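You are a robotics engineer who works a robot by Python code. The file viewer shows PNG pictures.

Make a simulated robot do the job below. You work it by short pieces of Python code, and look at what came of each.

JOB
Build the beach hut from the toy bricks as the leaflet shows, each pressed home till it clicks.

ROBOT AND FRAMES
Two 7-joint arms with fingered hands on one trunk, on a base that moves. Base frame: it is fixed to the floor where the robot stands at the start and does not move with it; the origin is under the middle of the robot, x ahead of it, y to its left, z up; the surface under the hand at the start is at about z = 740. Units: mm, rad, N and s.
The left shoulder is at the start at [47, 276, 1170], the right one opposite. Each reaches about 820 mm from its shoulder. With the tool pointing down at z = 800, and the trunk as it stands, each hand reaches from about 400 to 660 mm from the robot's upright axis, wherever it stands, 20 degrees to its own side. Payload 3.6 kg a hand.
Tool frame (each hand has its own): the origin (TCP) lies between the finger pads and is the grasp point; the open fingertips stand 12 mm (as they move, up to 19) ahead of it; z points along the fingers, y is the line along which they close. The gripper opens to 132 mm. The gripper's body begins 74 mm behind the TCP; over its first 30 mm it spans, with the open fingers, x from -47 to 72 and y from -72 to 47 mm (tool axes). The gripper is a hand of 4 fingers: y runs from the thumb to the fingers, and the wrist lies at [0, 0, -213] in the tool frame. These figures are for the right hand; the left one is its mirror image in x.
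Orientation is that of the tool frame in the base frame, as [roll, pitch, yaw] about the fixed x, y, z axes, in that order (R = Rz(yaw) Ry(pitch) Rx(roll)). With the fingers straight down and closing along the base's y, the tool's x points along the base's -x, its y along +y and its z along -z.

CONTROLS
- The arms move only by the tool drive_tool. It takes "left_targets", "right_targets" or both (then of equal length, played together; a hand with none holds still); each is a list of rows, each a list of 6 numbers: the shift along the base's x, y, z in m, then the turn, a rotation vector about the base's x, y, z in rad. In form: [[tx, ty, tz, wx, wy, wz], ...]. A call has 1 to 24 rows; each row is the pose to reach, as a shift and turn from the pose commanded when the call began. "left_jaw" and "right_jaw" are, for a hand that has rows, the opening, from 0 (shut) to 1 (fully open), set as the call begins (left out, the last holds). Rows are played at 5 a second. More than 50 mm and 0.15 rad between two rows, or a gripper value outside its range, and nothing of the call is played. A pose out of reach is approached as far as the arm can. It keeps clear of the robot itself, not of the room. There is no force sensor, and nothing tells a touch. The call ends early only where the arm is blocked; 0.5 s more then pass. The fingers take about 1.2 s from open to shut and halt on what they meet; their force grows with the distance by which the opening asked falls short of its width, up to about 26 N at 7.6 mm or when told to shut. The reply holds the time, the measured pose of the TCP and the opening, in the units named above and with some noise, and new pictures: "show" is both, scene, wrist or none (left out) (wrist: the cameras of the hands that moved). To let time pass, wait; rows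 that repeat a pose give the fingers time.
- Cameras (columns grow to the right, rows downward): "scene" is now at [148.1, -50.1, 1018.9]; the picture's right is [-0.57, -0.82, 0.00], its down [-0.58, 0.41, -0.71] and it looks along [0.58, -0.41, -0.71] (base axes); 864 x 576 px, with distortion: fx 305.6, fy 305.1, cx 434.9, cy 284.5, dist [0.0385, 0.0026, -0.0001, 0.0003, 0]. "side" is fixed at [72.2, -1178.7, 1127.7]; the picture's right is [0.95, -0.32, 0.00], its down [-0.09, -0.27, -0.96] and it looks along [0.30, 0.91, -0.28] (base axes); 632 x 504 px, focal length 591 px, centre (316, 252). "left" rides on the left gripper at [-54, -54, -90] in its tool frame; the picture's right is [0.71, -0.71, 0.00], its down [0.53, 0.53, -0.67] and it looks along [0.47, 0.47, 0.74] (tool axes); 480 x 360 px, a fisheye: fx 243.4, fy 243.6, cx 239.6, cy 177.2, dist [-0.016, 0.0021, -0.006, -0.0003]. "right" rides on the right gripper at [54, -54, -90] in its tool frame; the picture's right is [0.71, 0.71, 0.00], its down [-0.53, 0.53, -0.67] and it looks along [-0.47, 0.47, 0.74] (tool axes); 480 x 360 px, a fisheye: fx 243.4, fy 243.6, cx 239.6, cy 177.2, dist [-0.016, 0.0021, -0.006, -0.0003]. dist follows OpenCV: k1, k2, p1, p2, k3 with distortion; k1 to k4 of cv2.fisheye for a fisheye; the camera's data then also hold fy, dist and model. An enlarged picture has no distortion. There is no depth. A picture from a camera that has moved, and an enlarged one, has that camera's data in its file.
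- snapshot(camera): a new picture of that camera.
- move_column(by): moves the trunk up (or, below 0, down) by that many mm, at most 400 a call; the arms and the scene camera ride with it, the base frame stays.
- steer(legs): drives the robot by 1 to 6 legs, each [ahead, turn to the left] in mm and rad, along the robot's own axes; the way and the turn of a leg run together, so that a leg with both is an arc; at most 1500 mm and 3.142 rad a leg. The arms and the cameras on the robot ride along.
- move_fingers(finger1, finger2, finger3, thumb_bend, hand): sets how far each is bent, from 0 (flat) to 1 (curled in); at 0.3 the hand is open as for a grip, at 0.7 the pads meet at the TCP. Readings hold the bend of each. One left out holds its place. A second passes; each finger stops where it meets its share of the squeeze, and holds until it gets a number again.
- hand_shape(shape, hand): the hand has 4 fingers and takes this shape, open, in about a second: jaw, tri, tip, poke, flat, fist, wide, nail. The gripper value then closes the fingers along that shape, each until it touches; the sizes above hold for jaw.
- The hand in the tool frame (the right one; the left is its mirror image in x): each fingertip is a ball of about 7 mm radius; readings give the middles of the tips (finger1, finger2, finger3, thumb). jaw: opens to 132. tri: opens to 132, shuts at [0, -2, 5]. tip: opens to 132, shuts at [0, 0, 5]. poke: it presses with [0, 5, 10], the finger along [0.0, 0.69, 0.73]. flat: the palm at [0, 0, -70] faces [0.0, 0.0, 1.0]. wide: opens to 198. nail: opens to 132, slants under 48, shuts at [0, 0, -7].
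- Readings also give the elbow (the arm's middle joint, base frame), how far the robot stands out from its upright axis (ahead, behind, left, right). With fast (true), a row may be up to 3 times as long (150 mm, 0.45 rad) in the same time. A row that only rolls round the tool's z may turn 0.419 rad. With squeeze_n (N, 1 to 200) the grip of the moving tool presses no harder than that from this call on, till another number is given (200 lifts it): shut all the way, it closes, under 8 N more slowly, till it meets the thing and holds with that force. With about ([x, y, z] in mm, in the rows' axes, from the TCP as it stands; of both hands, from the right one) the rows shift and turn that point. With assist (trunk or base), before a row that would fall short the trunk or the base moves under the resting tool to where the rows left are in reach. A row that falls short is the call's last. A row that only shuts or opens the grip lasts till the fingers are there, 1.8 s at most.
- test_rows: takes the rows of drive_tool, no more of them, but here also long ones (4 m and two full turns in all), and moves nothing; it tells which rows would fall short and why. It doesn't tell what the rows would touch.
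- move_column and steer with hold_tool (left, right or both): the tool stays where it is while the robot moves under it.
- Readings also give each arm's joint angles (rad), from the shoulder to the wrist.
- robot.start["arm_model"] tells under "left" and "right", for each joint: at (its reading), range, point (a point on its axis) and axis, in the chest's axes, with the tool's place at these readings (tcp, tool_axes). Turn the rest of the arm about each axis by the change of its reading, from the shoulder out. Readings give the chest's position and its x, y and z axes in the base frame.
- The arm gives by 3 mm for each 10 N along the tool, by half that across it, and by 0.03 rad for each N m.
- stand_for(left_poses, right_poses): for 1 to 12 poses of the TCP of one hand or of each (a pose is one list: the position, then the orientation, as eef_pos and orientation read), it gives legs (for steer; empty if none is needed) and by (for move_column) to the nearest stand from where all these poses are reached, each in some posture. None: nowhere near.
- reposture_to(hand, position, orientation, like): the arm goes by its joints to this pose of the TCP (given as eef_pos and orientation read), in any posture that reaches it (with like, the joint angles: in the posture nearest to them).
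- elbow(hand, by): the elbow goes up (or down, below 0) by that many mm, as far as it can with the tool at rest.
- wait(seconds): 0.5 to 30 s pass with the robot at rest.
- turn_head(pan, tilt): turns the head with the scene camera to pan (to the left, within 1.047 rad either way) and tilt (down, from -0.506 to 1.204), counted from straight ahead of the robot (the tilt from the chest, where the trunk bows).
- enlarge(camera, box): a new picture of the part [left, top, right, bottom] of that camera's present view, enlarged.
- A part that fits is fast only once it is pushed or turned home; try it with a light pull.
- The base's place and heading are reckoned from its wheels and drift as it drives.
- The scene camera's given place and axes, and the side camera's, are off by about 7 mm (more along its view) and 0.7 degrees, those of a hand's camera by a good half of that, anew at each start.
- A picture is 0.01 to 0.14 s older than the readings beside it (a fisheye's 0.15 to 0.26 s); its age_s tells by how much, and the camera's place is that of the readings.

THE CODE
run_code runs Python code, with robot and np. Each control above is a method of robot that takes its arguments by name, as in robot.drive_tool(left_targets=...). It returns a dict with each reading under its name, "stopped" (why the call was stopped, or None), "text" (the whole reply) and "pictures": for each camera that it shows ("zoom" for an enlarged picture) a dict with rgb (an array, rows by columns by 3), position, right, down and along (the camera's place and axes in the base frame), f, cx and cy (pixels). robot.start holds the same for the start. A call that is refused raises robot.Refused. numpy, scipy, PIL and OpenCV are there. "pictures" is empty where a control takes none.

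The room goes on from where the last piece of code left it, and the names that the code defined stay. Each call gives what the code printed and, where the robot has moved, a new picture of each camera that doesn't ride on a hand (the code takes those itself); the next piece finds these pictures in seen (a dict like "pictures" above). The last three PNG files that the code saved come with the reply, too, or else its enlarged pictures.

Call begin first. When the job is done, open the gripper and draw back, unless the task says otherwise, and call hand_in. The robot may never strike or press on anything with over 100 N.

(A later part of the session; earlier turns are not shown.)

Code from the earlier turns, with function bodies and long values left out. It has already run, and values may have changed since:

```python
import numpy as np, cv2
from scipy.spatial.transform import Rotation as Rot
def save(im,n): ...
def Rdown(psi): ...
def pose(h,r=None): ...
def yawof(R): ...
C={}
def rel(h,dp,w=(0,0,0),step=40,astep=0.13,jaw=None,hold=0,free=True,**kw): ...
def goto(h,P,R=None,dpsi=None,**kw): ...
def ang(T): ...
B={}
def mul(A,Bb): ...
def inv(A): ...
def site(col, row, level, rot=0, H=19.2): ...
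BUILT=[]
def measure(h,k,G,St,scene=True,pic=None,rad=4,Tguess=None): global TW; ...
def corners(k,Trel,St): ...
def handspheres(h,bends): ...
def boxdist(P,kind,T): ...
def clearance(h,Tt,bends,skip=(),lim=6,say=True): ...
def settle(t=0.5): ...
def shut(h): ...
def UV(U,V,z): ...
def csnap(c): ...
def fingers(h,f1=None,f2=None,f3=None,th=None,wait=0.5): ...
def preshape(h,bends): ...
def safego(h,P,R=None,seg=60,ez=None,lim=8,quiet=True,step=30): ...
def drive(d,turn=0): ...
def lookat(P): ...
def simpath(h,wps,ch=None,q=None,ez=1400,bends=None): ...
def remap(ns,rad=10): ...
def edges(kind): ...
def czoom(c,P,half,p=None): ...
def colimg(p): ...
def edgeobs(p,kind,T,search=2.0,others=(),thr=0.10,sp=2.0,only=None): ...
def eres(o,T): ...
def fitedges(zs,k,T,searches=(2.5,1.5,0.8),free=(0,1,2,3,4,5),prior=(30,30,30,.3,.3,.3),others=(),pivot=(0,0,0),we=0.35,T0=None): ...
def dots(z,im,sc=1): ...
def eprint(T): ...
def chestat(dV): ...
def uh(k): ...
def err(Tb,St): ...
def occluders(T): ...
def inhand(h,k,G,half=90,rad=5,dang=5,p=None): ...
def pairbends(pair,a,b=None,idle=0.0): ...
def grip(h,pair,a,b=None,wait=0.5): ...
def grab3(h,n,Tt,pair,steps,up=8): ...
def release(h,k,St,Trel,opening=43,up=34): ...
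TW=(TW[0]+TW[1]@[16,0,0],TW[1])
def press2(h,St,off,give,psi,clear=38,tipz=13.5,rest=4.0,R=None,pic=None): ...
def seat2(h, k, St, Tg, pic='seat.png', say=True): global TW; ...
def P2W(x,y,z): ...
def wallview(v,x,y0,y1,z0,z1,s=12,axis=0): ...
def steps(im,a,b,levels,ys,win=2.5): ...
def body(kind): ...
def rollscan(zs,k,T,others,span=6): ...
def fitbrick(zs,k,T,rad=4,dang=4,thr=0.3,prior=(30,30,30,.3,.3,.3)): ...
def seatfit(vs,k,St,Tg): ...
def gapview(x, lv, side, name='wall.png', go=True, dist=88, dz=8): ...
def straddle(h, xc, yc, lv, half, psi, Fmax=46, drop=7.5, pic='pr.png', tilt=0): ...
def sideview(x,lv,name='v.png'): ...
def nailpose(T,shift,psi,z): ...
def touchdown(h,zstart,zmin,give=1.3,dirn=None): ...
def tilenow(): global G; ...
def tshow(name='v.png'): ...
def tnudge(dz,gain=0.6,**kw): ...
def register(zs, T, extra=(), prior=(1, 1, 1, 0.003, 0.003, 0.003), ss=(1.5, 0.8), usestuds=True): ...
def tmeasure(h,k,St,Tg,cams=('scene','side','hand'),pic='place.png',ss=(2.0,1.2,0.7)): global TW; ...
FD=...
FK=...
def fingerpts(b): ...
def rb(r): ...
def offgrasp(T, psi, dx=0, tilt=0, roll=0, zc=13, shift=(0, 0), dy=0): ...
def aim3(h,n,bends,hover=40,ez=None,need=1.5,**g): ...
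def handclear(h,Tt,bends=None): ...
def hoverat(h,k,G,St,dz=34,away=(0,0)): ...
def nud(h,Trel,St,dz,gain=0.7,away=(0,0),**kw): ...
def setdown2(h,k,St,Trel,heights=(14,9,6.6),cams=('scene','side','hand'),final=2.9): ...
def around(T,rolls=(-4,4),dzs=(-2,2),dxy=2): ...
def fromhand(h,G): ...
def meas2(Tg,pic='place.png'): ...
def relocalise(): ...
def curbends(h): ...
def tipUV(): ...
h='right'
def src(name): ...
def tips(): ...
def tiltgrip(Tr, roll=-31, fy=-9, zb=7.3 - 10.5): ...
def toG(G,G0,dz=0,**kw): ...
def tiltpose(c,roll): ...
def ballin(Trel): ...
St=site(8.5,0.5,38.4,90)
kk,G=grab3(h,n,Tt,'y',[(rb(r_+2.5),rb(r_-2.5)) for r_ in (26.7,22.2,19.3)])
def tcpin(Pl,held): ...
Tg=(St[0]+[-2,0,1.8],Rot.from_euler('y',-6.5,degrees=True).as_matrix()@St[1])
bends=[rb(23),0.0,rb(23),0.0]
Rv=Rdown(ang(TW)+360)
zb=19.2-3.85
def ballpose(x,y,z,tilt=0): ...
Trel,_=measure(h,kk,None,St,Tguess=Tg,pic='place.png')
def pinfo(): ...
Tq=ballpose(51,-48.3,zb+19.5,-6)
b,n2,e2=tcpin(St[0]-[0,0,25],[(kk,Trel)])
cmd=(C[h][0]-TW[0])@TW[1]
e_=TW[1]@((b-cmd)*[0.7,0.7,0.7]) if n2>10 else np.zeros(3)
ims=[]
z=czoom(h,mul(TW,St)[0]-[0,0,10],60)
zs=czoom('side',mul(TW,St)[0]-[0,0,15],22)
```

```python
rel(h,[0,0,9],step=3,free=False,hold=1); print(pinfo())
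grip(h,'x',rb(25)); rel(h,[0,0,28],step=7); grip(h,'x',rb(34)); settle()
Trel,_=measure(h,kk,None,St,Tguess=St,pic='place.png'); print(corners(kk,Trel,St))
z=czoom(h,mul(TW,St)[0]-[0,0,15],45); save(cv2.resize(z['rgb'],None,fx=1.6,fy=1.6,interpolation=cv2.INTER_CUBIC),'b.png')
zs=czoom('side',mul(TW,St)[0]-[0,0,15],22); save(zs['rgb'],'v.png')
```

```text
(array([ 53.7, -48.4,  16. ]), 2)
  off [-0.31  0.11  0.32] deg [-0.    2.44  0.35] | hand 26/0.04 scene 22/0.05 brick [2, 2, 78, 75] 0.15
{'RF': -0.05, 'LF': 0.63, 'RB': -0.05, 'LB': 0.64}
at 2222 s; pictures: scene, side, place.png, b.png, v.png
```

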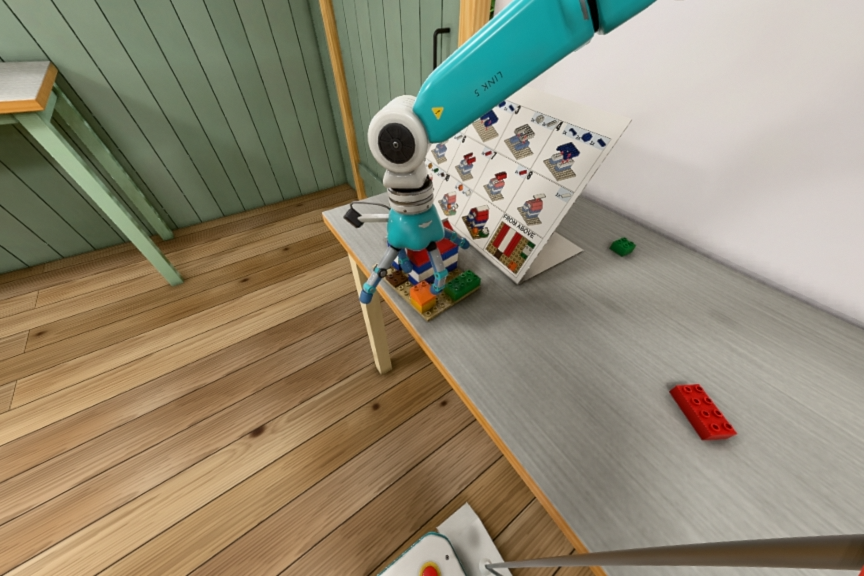

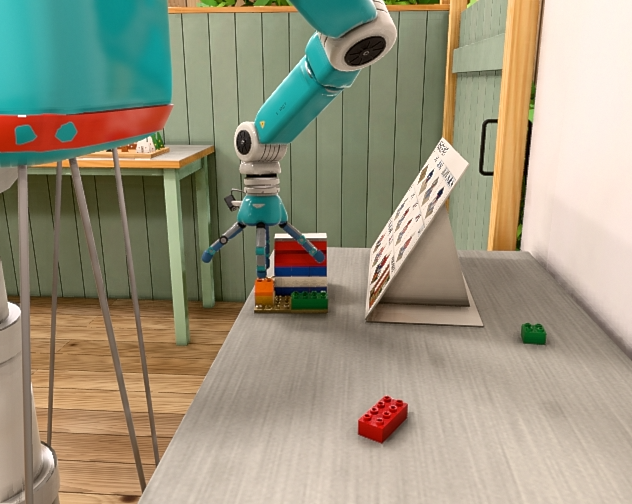

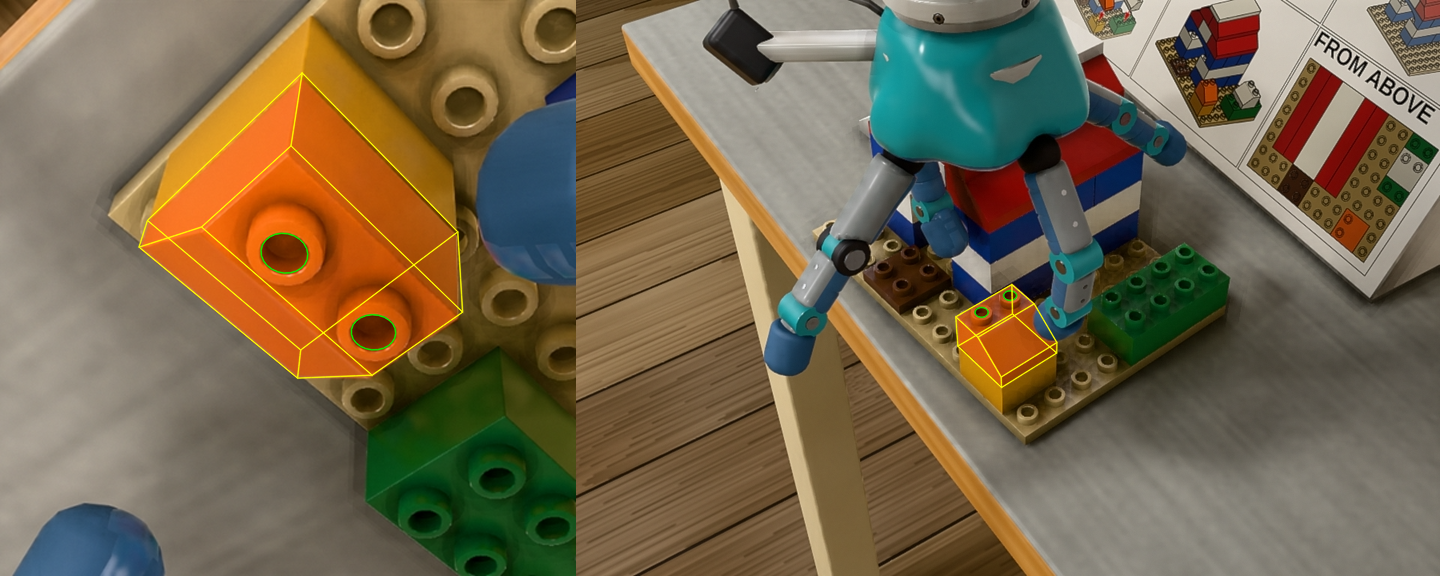

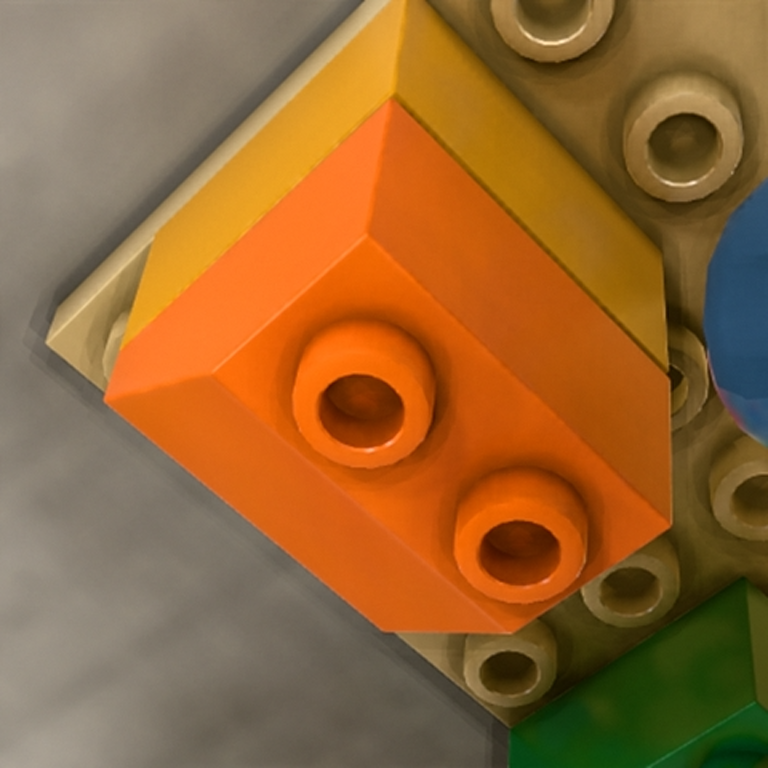

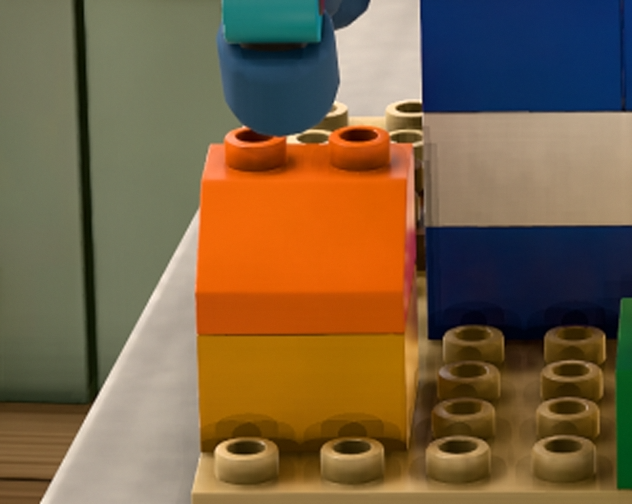

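```python
safego(h,P2W(165,-55,100),Rdown(ang(TW)+360),step=20); shut(h)
ps=ang(TW)+405; safego(h,C[h][0],Rdown(ps),step=20)
Pc=mul(TW,St)[0]; safego(h,Pc+[0,0,45],step=15)
press2(h,St,(-0.3,-0.5),12,ps,clear=30,rest=1.5)
zs=czoom('side',mul(TW,St)[0]-[0,0,15],22); save(zs['rgb'],'v.png')
z=czoom(h,mul(TW,St)[0]-[0,0,20]+TW[1]@[0,-16,0],40); save(z['rgb'],'b.png')
safego(h,C[h][0]+[0,0,10],step=10); safego(h,P2W(110,-60,85),step=15); safego(h,C[h][0],Rdown(ang(TW)+360)); 
safego(h,P2W(85,-55,68),step=10); settle()
Trel,_=measure(h,kk,None,St,Tguess=St,pic='place.png'); print(corners(kk,Trel,St))
```

```text
at [ 361. -201.  850.] elbow z 1242.7 arm 193 hand (12, 'f1-hut+4') q [ 1.23  0.86 -1.87  1.91 -1.99  0.94 -0.25]
  at [ 361. -201.  850.] elbow z 1266.5 arm 206 hand (120, 'f1-hut+4') q [ 1.35  0.82 -2.01  1.91 -1.96  0.84 -0.97]
  at [357. -91. 833.] elbow z 1241.9 arm 199 hand (25, 'f2-hut+4') q [ 1.31  0.66 -1.92  1.4  -1.6   0.84 -1.45]
  press (-0.3, -0.5) tcp over studs by give [(0, 13.6), (4, 13.9), (8, 13.5), (12, 12.4)] side [-1.2  1. ]
  at [357. -91. 828.] elbow z 1235.4 arm 196 hand (18, 'f2-hut+4') q [ 1.3   0.66 -1.91  1.4  -1.61  0.83 -1.45]
  at [ 351. -146.  834.] elbow z 1251.9 arm 200 hand (29, 'f2-hut+4') q [ 1.33  0.72 -1.98  1.65 -1.79  0.8  -1.18]
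  at [ 351. -146.  834.] elbow z 1240.8 arm 201 hand (68, 'f1-hut+4') q [ 1.29  0.73 -1.91  1.65 -1.8   0.86 -0.42]
  at [ 353. -121.  817.] elbow z 1228.8 arm 194 hand (39, 'f1-hut+4') q [ 1.25  0.68 -1.89  1.5  -1.74  0.85 -0.55]
  off [0.58 0.08 0.15] deg [-0.02 -1.64 -0.17] | hand 30/0.08 scene 24/0.05 brick [2, 0, 63, 46] 0.12
{'RF': 0.37, 'LF': -0.09, 'RB': 0.37, 'LB': -0.09}
at 2249 s; pictures: scene, side, v.png, b.png, place.png
```

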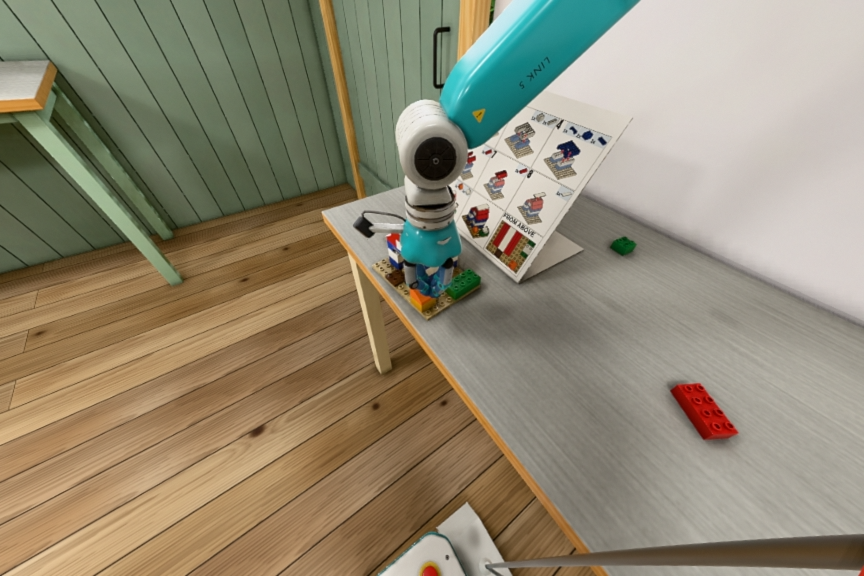

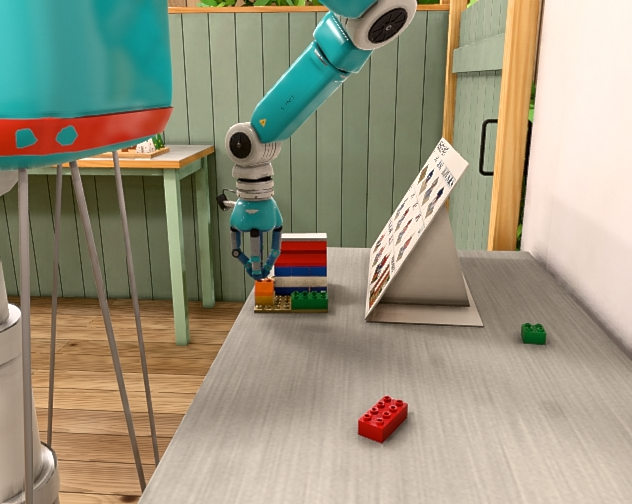

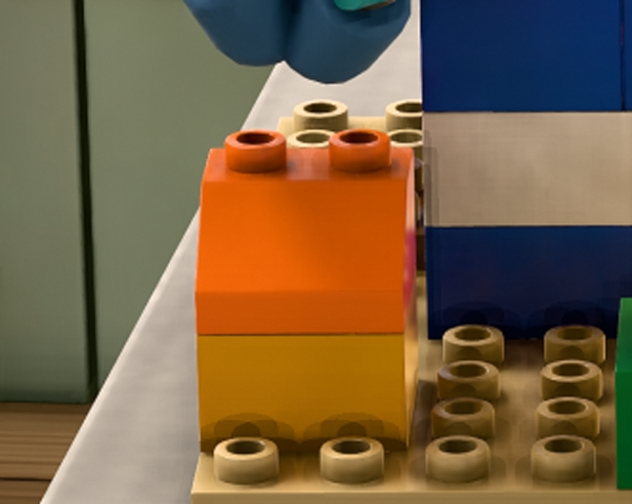

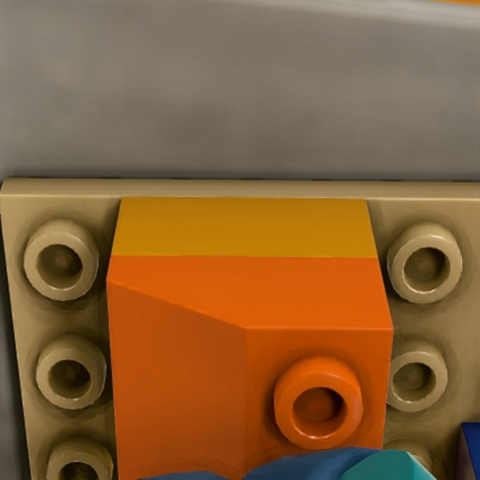

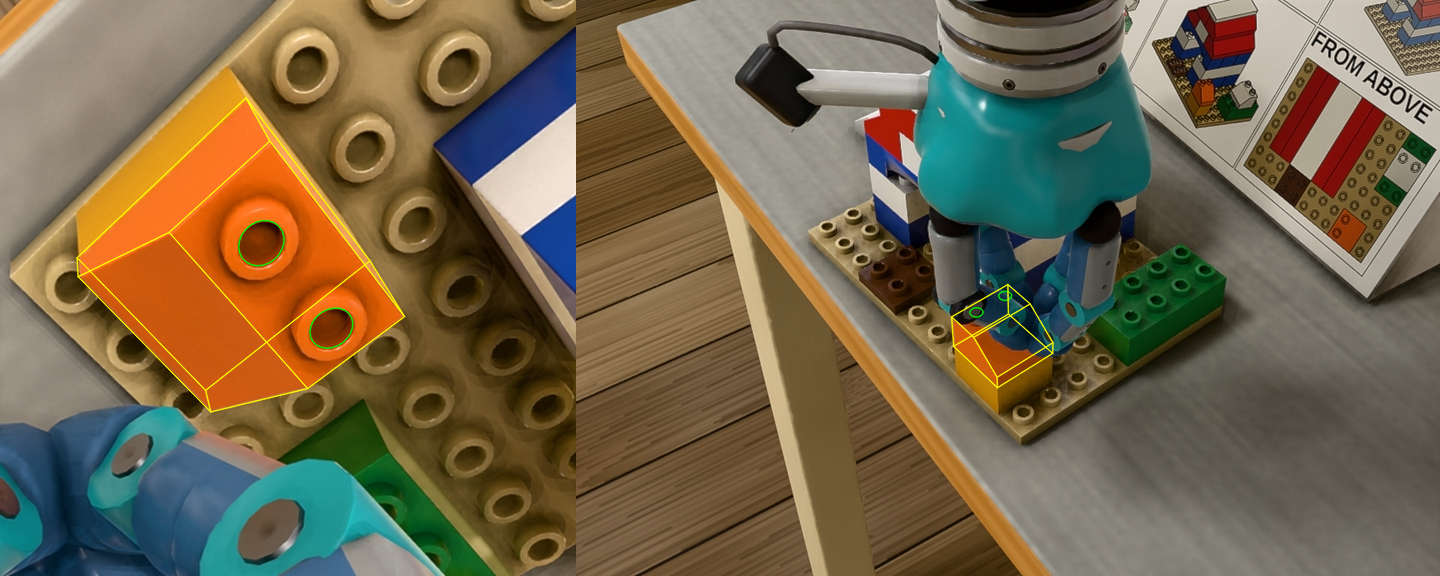

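```python
safego(h,P2W(165,-70,90),step=20); rel(h,[0,0,0],jaw=1.0)
Trel=tmeasure(h,kk,St,St,cams=('scene','side'))
shut(h)
# camera in front of the tower, looking back and level: hand in front of the table edge
Rl=Rdown(ang(TW)+405); Pl=P2W(56,-130,0)
print(clearance(h,(Pl,Rl),[0.7]*4,say=False))
simpath(h,[(P2W(100,-130,60),Rl),(Pl,Rl)],ez=1200,bends=[0.7]*4)
```

```text
at [ 346. -202.  840.] elbow z 1243.9 arm 201 hand (46, 'f1-hut+4') q [ 1.27  0.79 -1.93  1.87 -1.99  0.9  -0.2 ]
  off [-0.1   0.08  0.34] deg [-0.26  1.56  0.62] |  scene 15+282/0.20 side 0+220/0.07 score 55 part [1, 36, 66] 0.09
{'f1': (37.1, 'table'), 'f2': (22.8, 'table'), 'f3': (20.8, 'table'), 'th': (36.1, 'table'), 'palm': (59.4, 'built12'), 'cam': (142.0, 'table')}
   [ 280. -143.  809.] miss 0.0 elbow [ 490. -232. 1200.] [ 1.21  0.53 -1.82  1.49 -1.84  0.93 -1.16] arm 203 hand (87, 'f2-hut+4')
   [275. -99. 749.] miss 0.0 elbow [ 389. -219. 1200.] [ 1.35  0.19 -2.34  1.02 -1.12  0.56 -1.54] arm 228 hand (63, 'palm-hut+4')
at 2257 s; pictures: scene, side, place.png
```

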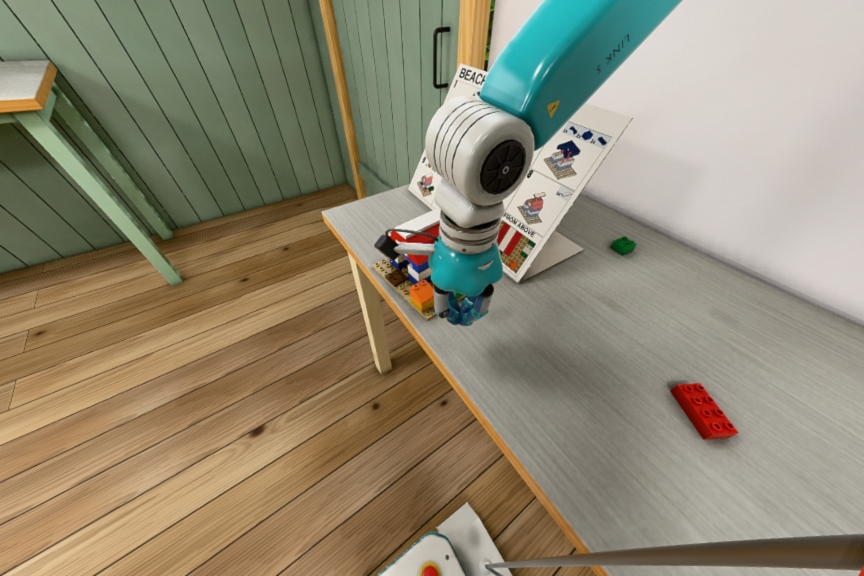

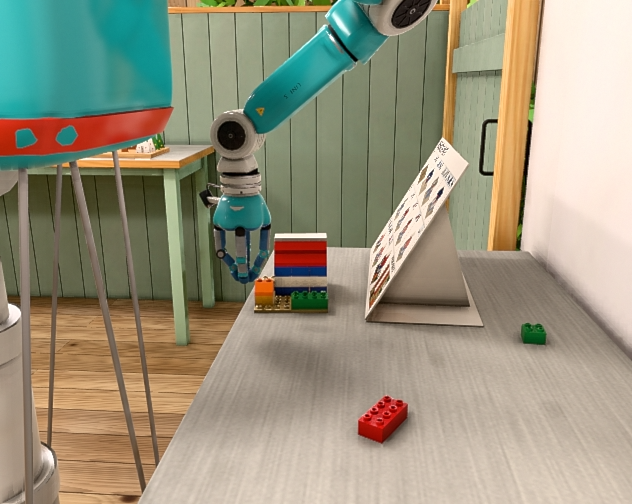

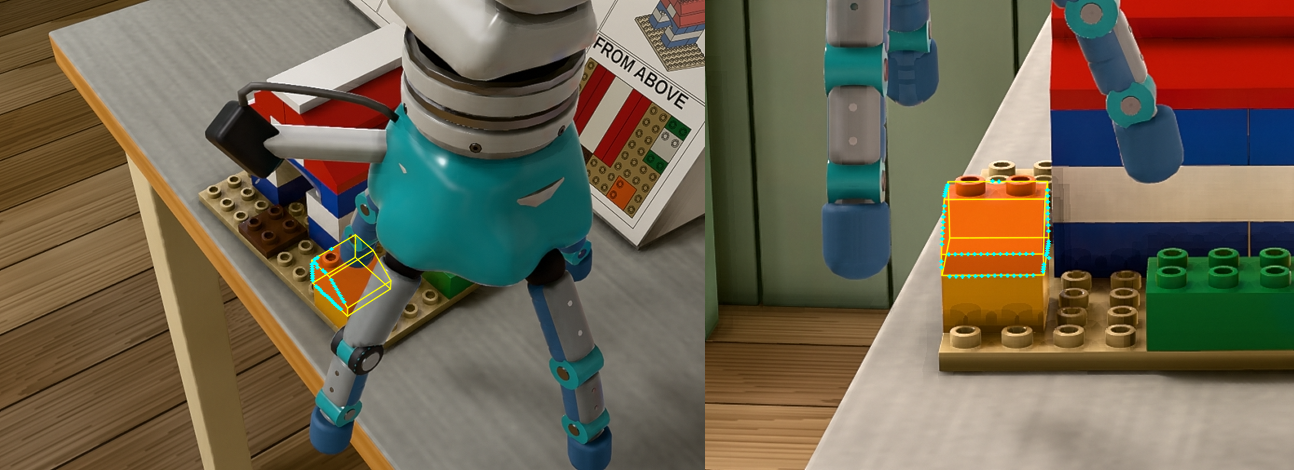

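```python
def lookR(th,extra=0): return Rot.from_rotvec(np.radians(th)*TW[1][:,0]).as_matrix()@Rdown(ang(TW)+405+extra)
Rl=lookR(35); Pl=P2W(62,-112,12)
print(clearance(h,(Pl,Rl),[0.3]*4,say=False))
simpath(h,[(P2W(140,-120,70),Rl),(Pl,Rl)],ez=1200,bends=[0.3]*4)
simpath(h,[(P2W(140,-120,70),Rl),(Pl,Rl)],ch=chestat(150),ez=1150,bends=[0.3]*4)
```

```text
{'f1': (57.2, 'table'), 'f2': (26.6, 'built8'), 'f3': (40.1, 'built18'), 'th': (46.9, 'table'), 'palm': (99.0, 'built18'), 'cam': (136.7, 'table')}
   [ 294. -182.  819.] miss 0.0 elbow [ 374. -221. 1200.] [ 1.34  0.16 -2.05  1.37 -1.8   1.4  -0.85] arm 282 hand (76, 'f2-hut+4')
   [ 294. -103.  761.] miss 1.1 elbow [ 296. -259. 1156.] [ 1.28 -0.16 -2.54  0.65 -1.26  1.11 -1.3 ] arm 257 hand (31, 'f2-hut+4')
   [ 294. -182.  819.] miss 0.0 elbow [ 393.  -91. 1150.] [ 1.16  0.16 -2.01  1.78 -1.99  1.63 -0.41] arm 243 hand (76, 'f2-hut+4')
   [ 294. -103.  761.] miss 0.0 elbow [ 366.  -94. 1150.] [ 1.19  0.07 -2.13  1.37 -1.9   1.38 -0.68] arm 257 hand (31, 'f2-hut+4')
at 2257 s; pictures: none, as the robot has not moved
```

```python
safego(h,UV(335,-195,826),step=15)
drive(200); lookat(P2W(0,-10,20)); relocalise()
Rl=lookR(35); Pl=P2W(62,-112,12)
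safego(h,P2W(140,-120,70),Rl,seg=35,step=20); rel(h,[0,0,0],jaw=1.0)
safego(h,Pl,Rl,seg=35,step=15); settle()
p=csnap(h); save(cv2.resize(p['rgb'],None,fx=2,fy=2),'a.png')
z=czoom(h,P2W(56,-64,16),42); save(cv2.resize(z['rgb'],None,fx=2,fy=2,interpolation=cv2.INTER_CUBIC),'b.png')
```

```text
at [ 335. -195.  826.] elbow z 1235.3 arm 198 hand (111, 'f1-hut+4') q [ 1.26  0.73 -1.94  1.8  -1.98  0.88 -0.2 ]
base UV [ 135. -345.] heading 88.1
[ 336. -192.  825.] elbow [ 577.  -79. 1163.] 109
  drift at plate [ 0.9 -1.5  0. ] 0.01 28 0.06 z 749.6
base UV [ 134. -344.] heading 88.1
  at [ 294. -181.  820.] elbow z 1145.9 arm 184 hand (110, 'f1-hut+4') q [ 1.17  0.07 -2.09  1.87 -1.95  1.61 -0.23]
  at [ 294. -104.  761.] elbow z 1133.8 arm 253 hand (31, 'f2-hut+4') q [ 1.13  0.07 -2.12  1.52 -1.97  1.46 -0.52]
at 2271 s; pictures: scene, side, a.png, b.png
```

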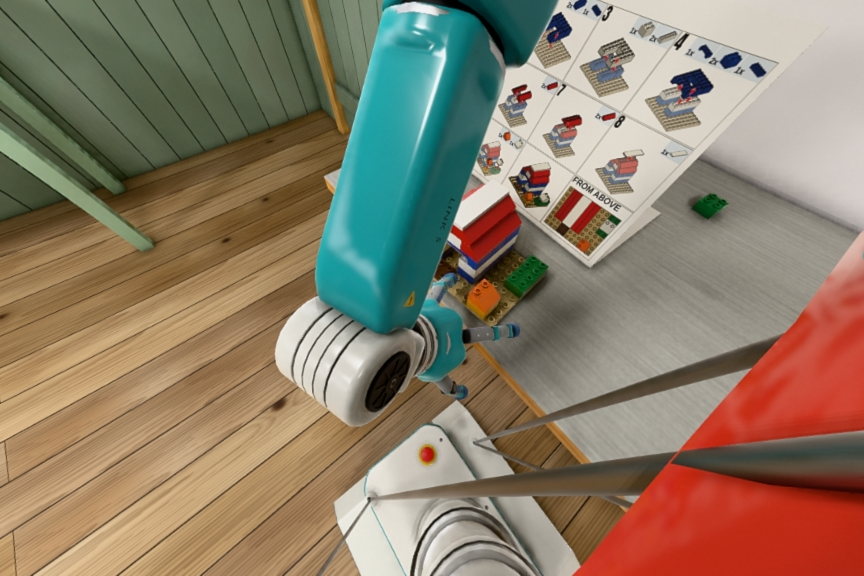

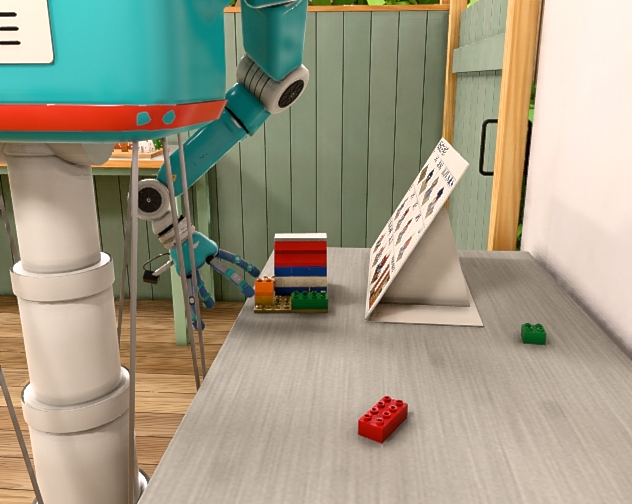

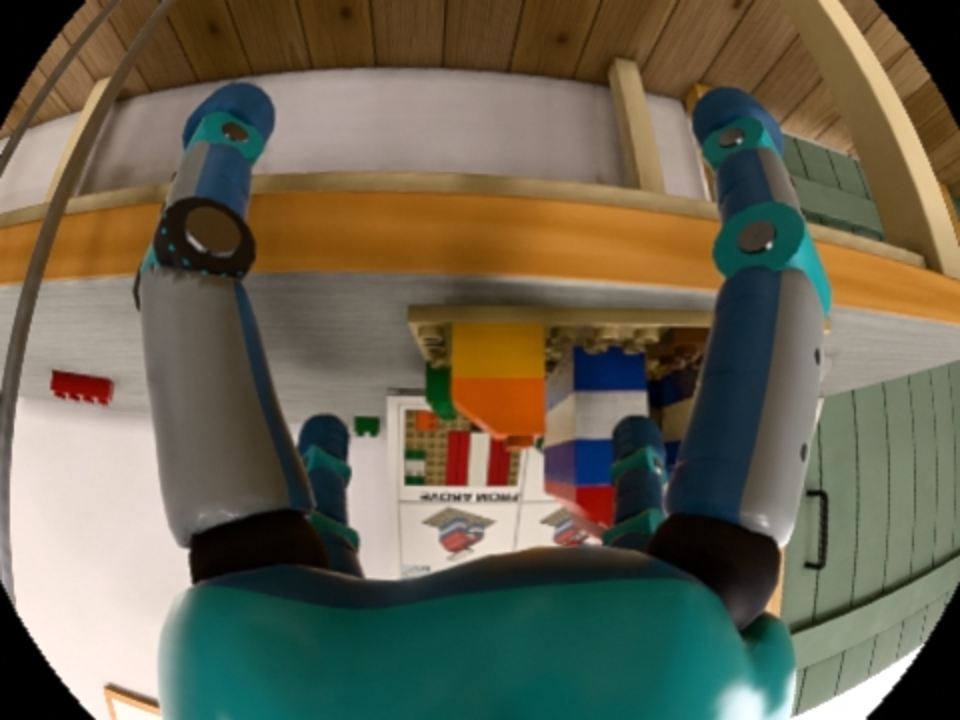

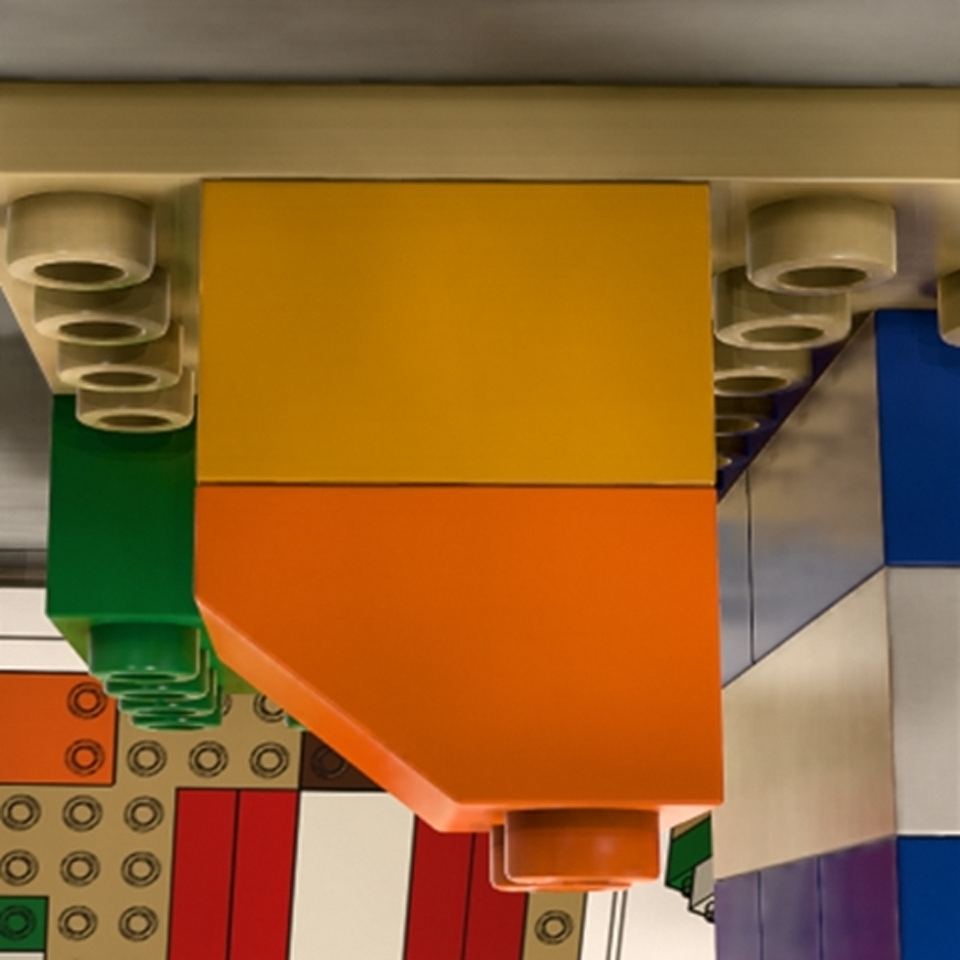

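```python
BUILT.append((kk,St))
Pl=P2W(-24,-118,14); print(clearance(h,(Pl,Rl),[0.3]*4,say=False))
safego(h,P2W(62,-120,14),step=10); safego(h,Pl,seg=35,step=15); settle()
z=czoom(h,P2W(-24,-60,10),50); save(cv2.resize(z['rgb'][::-1,::-1].copy(),None,fx=2,fy=2,interpolation=cv2.INTER_CUBIC),'a.png')
safego(h,P2W(-24,-122,55),seg=35,step=15); settle()
z=czoom(h,P2W(-24,-32,52),80); save(cv2.resize(z['rgb'][::-1,::-1].copy(),None,fx=2.2,fy=2.2,interpolation=cv2.INTER_CUBIC),'b.png')
```

```text
{'f1': (71.7, 'table'), 'f2': (33.0, 'built8'), 'f3': (7.6, 'built19'), 'th': (61.4, 'table'), 'palm': (98.2, 'built15'), 'cam': (151.1, 'table')}
  at [ 286. -104.  764.] elbow z 1135.0 arm 258 hand (33, 'f2-hut+4') q [ 1.13  0.05 -2.11  1.51 -1.96  1.47 -0.52]
  at [279. -18. 763.] elbow z 1145.0 arm 261 hand (37, 'f3-hut+4') q [ 1.17  0.04 -2.06  1.23 -1.9   1.41 -0.81]
  at [275. -19. 804.] elbow z 1173.7 arm 273 hand (38, 'f3-hut+4') q [ 1.26  0.1  -2.02  1.4  -1.86  1.47 -0.75]
at 2277 s; pictures: scene, side, a.png, b.png
```

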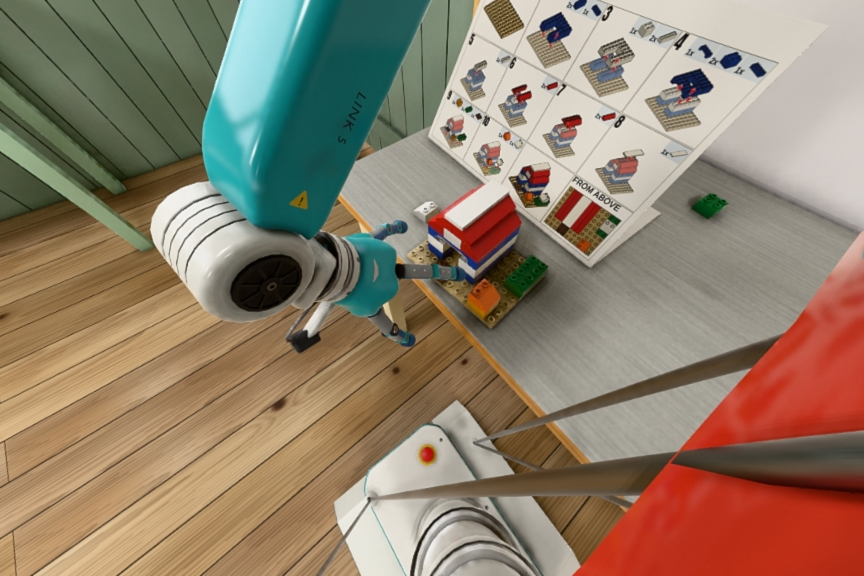

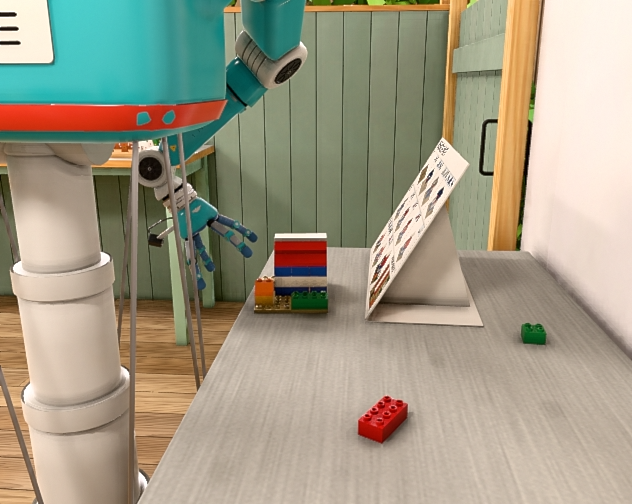

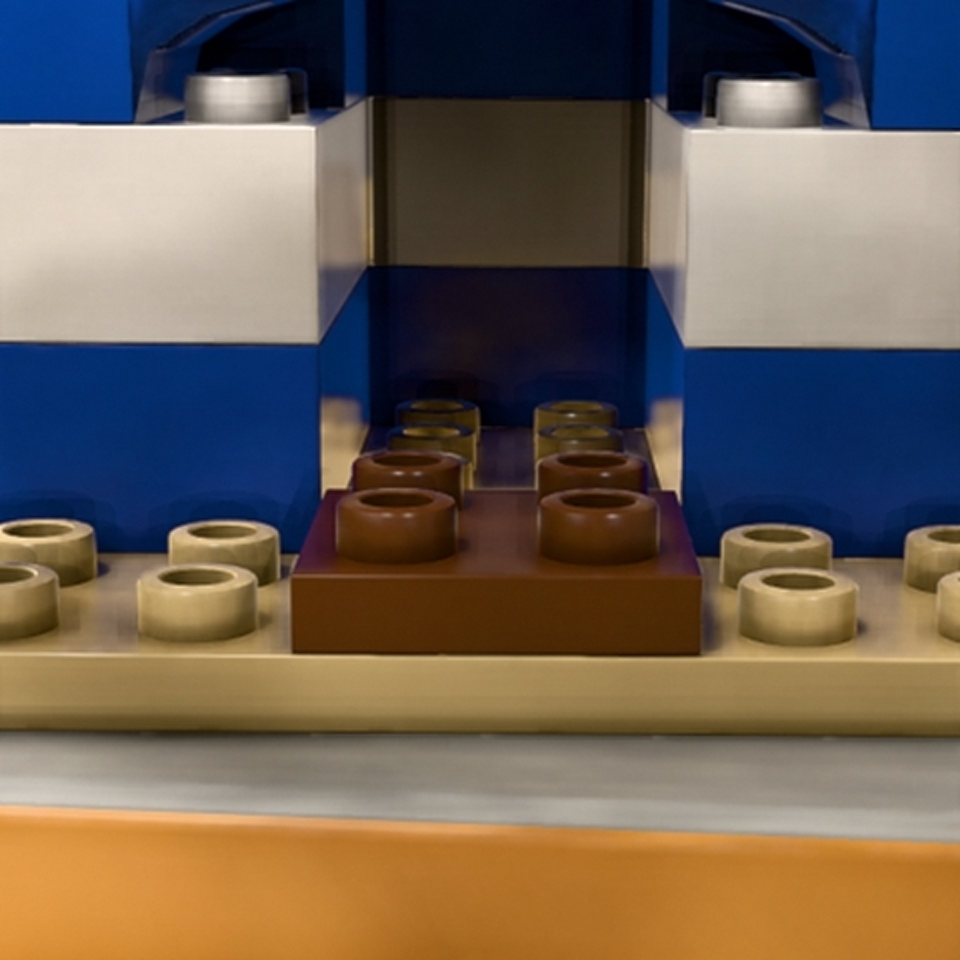

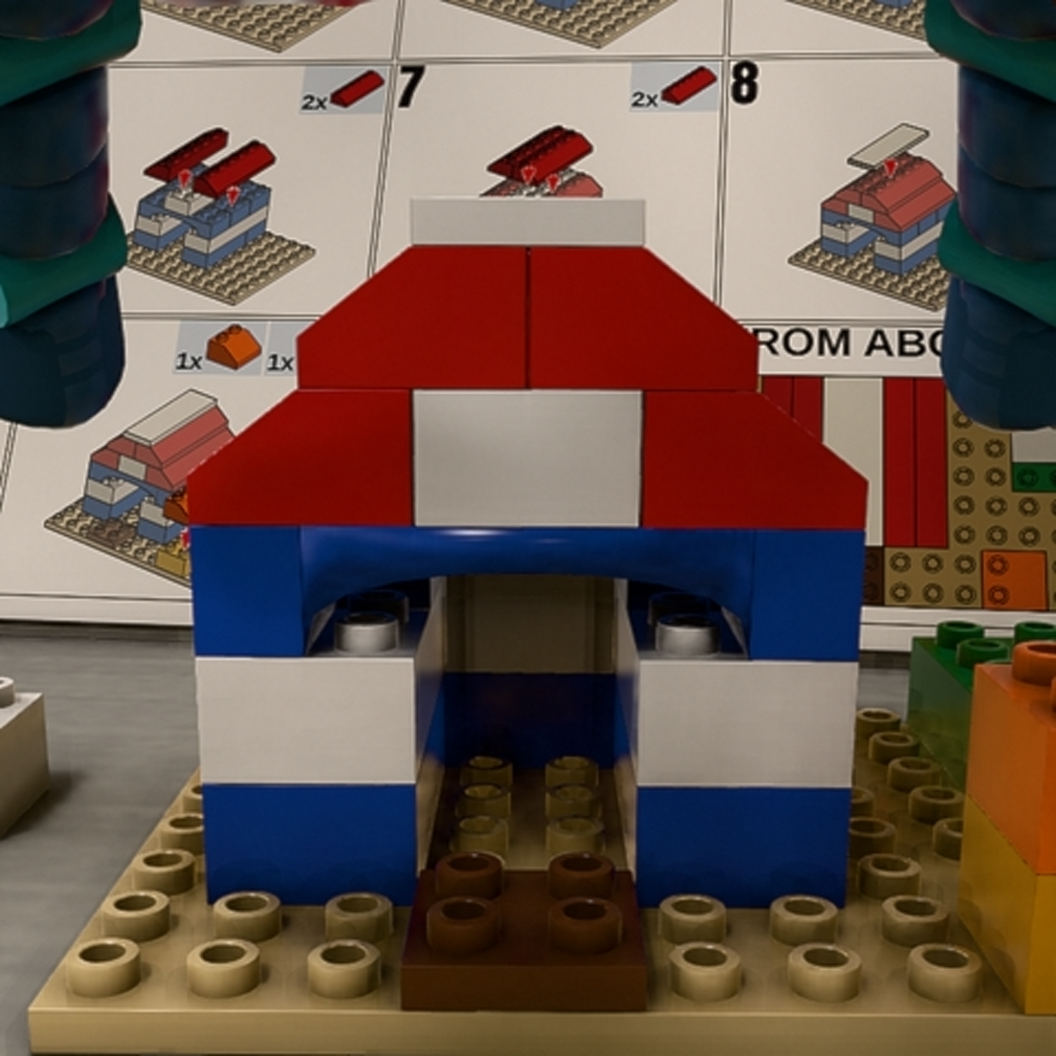

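```python
n='ws'; remap([n]); kk,T=B[n]; St=site(9.5,5.5,38.4,0); print(St, ((T[0]-TW[0])@TW[1]).round(1))
def place_tool(St,psi,off,lean,back,zc=12.5,gy=3.0,dz=0):
    # hand leaning right by lean and to the back by back; the tips' middle gy behind the part's middle
    R=Rot.from_rotvec(np.radians(lean)*TW[1][:,1]).as_matrix()@Rot.from_rotvec(-np.radians(back)*TW[1][:,0]).as_matrix()@Rdown(psi)
    c=P2W(St[0][0],St[0][1]+gy,St[0][2]-23.05+zc+dz)
    ax=R@([1,0,0] if abs(R[:,0]@TW[1][:,0])>0.7 else [0,1,0]); ax=ax*np.sign(ax@TW[1][:,0])
    return (c+ax*off-R@[0,0,5.2],R)
for psi in (ang(TW)+450,ang(TW)+360):
  for off,lean,back in ((8,8,0),(8,12,0),(11,8,0),(11,10,0),(11,10,6),(6,14,0)):
    Tp=place_tool(St,psi,off,lean,back,zc=13,dz=3); G0=mul(inv(Tp),mul(TW,(St[0]+[0,0,3],St[1]))); Tt=mul(T,inv(G0))
    y=psi>300
    bp=lambda ri,ro: [0,rb(ri),1.0,rb(ro)] if y else [rb(ri),1.0,rb(ro),0]
    a=clearance(h,Tp,bp(25+off,25-off),say=False); b=clearance(h,Tt,bp(27+off,27-off),skip=[n],say=False)
    print(round(psi),off,lean,back,'place',{k:v for k,v in a.items() if v[0]<14},'\n      pick',round(yawof(Tt[1])),{k:v for k,v in b.items() if v[0]<14})
```

```text
ws 0.66 2 moved [1.3 0.1] -0.1 UV [408. 105.]
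(array([72. , 32. , 38.4]), array([[1., 0., 0.],
       [0., 1., 0.],
       [0., 0., 1.]])) [-134.3   22.8   12.9]
345 8 8 0 place {'f2': (2.7, 'built12'), 'th': (7.3, 'built16')} 
      pick -105 {'f2': (8.4, 'table'), 'th': (0.3, 'table')}
345 8 12 0 place {'f2': (5.4, 'built12'), 'th': (5.7, 'built16')} 
      pick -105 {'f2': (10.4, 'table'), 'th': (-1.6, 'table')}
345 11 8 0 place {'f2': (3.7, 'built12'), 'th': (7.4, 'built16')} 
      pick -105 {'f2': (8.4, 'table'), 'th': (0.4, 'table')}
345 11 10 0 place {'f2': (5.3, 'built12'), 'th': (6.6, 'built16')} 
      pick -105 {'f2': (9.4, 'table'), 'th': (-0.6, 'table')}
345 11 10 6 place {'f2': (5.2, 'built12'), 'th': (6.6, 'built16')} 
      pick -104 {'f2': (9.4, 'table'), 'f3': (11.2, 'built11'), 'th': (-0.6, 'table')}
345 6 14 0 place {'f2': (5.8, 'built12'), 'th': (4.9, 'built16')} 
      pick -105 {'f2': (11.3, 'table'), 'th': (-2.6, 'table')}
255 8 8 0 place {'f1': (2.7, 'built12'), 'f3': (7.3, 'built16')} 
      pick 165 {'f1': (8.4, 'table'), 'f3': (0.3, 'table')}
255 8 12 0 place {'f1': (5.4, 'built12'), 'f3': (5.7, 'built16')} 
      pick 165 {'f1': (10.4, 'table'), 'f3': (-1.6, 'table')}
255 11 8 0 place {'f1': (3.7, 'built12'), 'f3': (7.4, 'built16')} 
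      pick 165 {'f1': (8.4, 'table'), 'f3': (0.4, 'table')}
255 11 10 0 place {'f1': (5.3, 'built12'), 'f3': (6.6, 'built16')} 
      pick 165 {'f1': (9.4, 'table'), 'f3': (-0.6, 'table')}
255 11 10 6 place {'f1': (5.2, 'built12'), 'f3': (6.6, 'built16')} 
      pick 166 {'f1': (9.4, 'table'), 'f2': (11.2, 'built11'), 'f3': (-0.6, 'table')}
255 6 14 0 place {'f1': (5.8, 'built12'), 'f3': (4.9, 'built16')} 
      pick 165 {'f1': (11.3, 'table'), 'f3': (-2.6, 'table')}
at 2277 s; pictures: 4466_zoom.png
```

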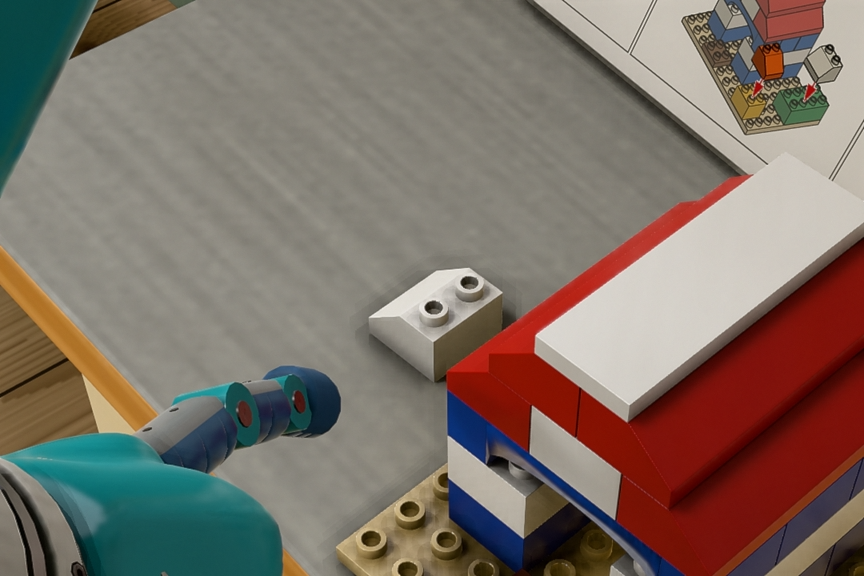

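```python
print(src('boxdist'))
def prismdist(W,k,T_):
    V,_=body(k); m=len(V)//2; q=(W-T_[0])@T_[1]; Pp=V[:m,1:]; p=q[:,1:]; dd=np.full(len(q),1e9); ins=np.ones(len(q),bool)
    for i in range(m):
        a,b=Pp[i],Pp[(i+1)%m]; t=np.clip(((p-a)@(b-a))/((b-a)@(b-a)),0,1); dd=np.minimum(dd,np.linalg.norm(p-a-t[:,None]*(b-a),axis=1))
        ins&=((b-a)[0]*(p-a)[:,1]-(b-a)[1]*(p-a)[:,0])>0
    dd[ins]=0; return np.hypot(dd,np.maximum(np.abs(q[:,0])-abs(V[0,0]),0))
def hutclear(Tt,bends):
    out={}
    for name,P,r in handspheres(h,bends):
        if name not in('palm','cam'):
            P=np.vstack([P,(P[1:]+P[:-1])/2]); r=np.r_[r,(r[1:]+r[:-1])/2]
        W=Tt[0]+P@Tt[1].T
        out[name]=min((round(float(((prismdist(W,k,mul(TW,T_)) if k[0]=='s' else boxdist(W,k,mul(TW,T_)))-r).min()),1),i) for i,(k,T_) in enumerate(BUILT[:16]))
    return out
psi=ang(TW)+450
for off,lean in ((0,0),(6,4),(8,0),(8,4),(8,6),(10,4),(10,6),(12,4)):
    Tp=place_tool(St,psi,off,lean,0,zc=13,dz=3); Tp0=place_tool(St,psi,off,lean,0,zc=13,dz=-2)
    print(off,lean,hutclear(Tp,[0,rb(25+off),1,rb(25-off)])['f2'],hutclear(Tp,[0,rb(21+off),1,rb(21-off)])['f2'],hutclear(Tp0,[0,rb(21+off),1,rb(21-off)]))
```

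```text
('lib7.py', "def boxdist(P,kind,T):\n    V,_=body(kind); lo=V.min(0); hi=V.max(0); q=(P-T[0])@T[1]\n    def bd(lo,hi):\n        d=np.maximum(lo-q,q-hi); return np.linalg.norm(np.maximum(d,0),axis=1)+np.minimum(d.max(1),0)\n    d=bd(lo,hi)\n    if kind[0]=='s':\n        n=np.array([0,-11.7,16]); n=n/np.linalg.norm(n); d=np.maximum(d,(q-[0,0,-SH])@n)\n    if kind[0]!='t':\n        for s in studs(kind):\n            rr=np.maximum(np.hypot(q[:,0]-s[0],q[:,1]-s[1])-4.7,0); d=np.minimum(d,np.hypot(rr,np.maximum(np.abs(q[:,2]+2.25)-2.25,0)))\n    return d\n")
0 0 (-5.3, 12) (-3.3, 12) {'f1': (42.0, 12), 'f2': (-5.5, 12), 'f3': (39.4, 12), 'th': (61.9, 5), 'palm': (37.8, 14), 'cam': (108.2, 12)}
6 4 (-0.1, 12) (1.9, 12) {'f1': (50.5, 12), 'f2': (0.1, 12), 'f3': (48.0, 12), 'th': (61.8, 5), 'palm': (47.6, 14), 'cam': (116.9, 12)}
8 0 (-2.2, 12) (-0.4, 12) {'f1': (49.7, 12), 'f2': (-2.3, 12), 'f3': (47.3, 12), 'th': (61.9, 5), 'palm': (43.2, 14), 'cam': (114.6, 12)}
8 4 (0.7, 12) (2.7, 12) {'f1': (52.5, 12), 'f2': (1.0, 12), 'f3': (50.0, 12), 'th': (61.8, 5), 'palm': (49.0, 14), 'cam': (118.5, 12)}
8 6 (1.9, 12) (4.2, 12) {'f1': (53.8, 12), 'f2': (2.7, 12), 'f3': (51.3, 12), 'th': (61.8, 5), 'palm': (51.9, 14), 'cam': (120.4, 12)}
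10 4 (1.5, 12) (3.5, 12) {'f1': (54.4, 12), 'f2': (2.0, 12), 'f3': (51.9, 12), 'th': (61.8, 5), 'palm': (50.4, 14), 'cam': (120.1, 12)}
10 6 (2.5, 12) (5.0, 12) {'f1': (55.8, 12), 'f2': (3.6, 12), 'f3': (53.2, 12), 'th': (61.8, 5), 'palm': (53.3, 14), 'cam': (122.0, 12)}
12 4 (2.2, 12) (4.4, 12) {'f1': (56.4, 12), 'f2': (2.9, 12), 'f3': (53.9, 12), 'th': (61.8, 5), 'palm': (51.9, 14), 'cam': (121.8, 12)}
at 2277 s; pictures: none, as the robot has not moved
```

```python
safego(h,P2W(-60,-130,120),step=15)
safego(h,P2W(-130,-60,140),Rdown(ang(TW)+360),seg=35,step=20,ez=1200)
fingers(h,0.0,0.3,0.0,0.3)
tab=[]
for b in (0.62,0.66,0.70,0.72,0.74,0.76,0.78,0.80):
    r=fingers(h,th=b,wait=0.5); t=r[h+'_fingertips'][3]; tab.append((b,-t[1],t[2],r[h+'_bend'][3]))
print(tab)
r=fingers(h,th=0.72); zs=czoom('side',pose(h)[0]+[0,0,25],55); save(zs['rgb'],'v.png'); print(r[h+'_fingertips'])
print(FD,FK)
```

```text
at [264.  16. 869.] elbow z 1220.5 arm 289 hand (44, 'f3-hut+4') q [ 1.4   0.16 -1.92  1.45 -1.76  1.54 -0.82]
  at [327.  93. 889.] elbow z 1244.0 arm 194 hand (45, 'f3-hut+4') q [ 1.27  0.73 -1.67  1.62 -1.76  1.08 -0.49]
[(0.62, 20.5, 4.8, 0.62), (0.66, 13.5, 4.9, 0.66), (0.7, 7.1, 5.9, 0.7), (0.72, 3.7, 3.6, 0.72), (0.74, 0.9, 2.3, 0.73), (0.76, -1.5, -0.3, 0.76), (0.78, -5.0, -2.2, 0.78), (0.8, -6.6, -4.9, 0.8)]
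[[96.0, 0.7, -10.5], [0.2, 71.7, 6.0], [-94.9, 0.5, -10.0], [0.6, -3.4, 4.2]]
[[ 88.  -25.5]
 [ 86.  -23.5]
 [ 76.7 -15.3]
 [ 69.3 -10.9]
 [ 60.4  -9.5]
 [ 51.5  -7.3]
 [ 37.3  -5.1]
 [ 20.8  -7.3]
 [ 12.2 -12.6]
 [  5.  -20. ]
 [ -1.  -29. ]] [[ 68.5 -47. ]
 [ 67.3 -45.3]
 [ 62.4 -40. ]
 [ 59.3 -37.8]
 [ 60.2 -38. ]
 [ 56.4 -35.6]
 [ 47.8 -31.8]
 [ 34.3 -32.4]
 [ 31.9 -32.4]
 [ 29.5 -33. ]
 [ 27.3 -33.5]]
at 2297 s; pictures: scene, side, v.png
```

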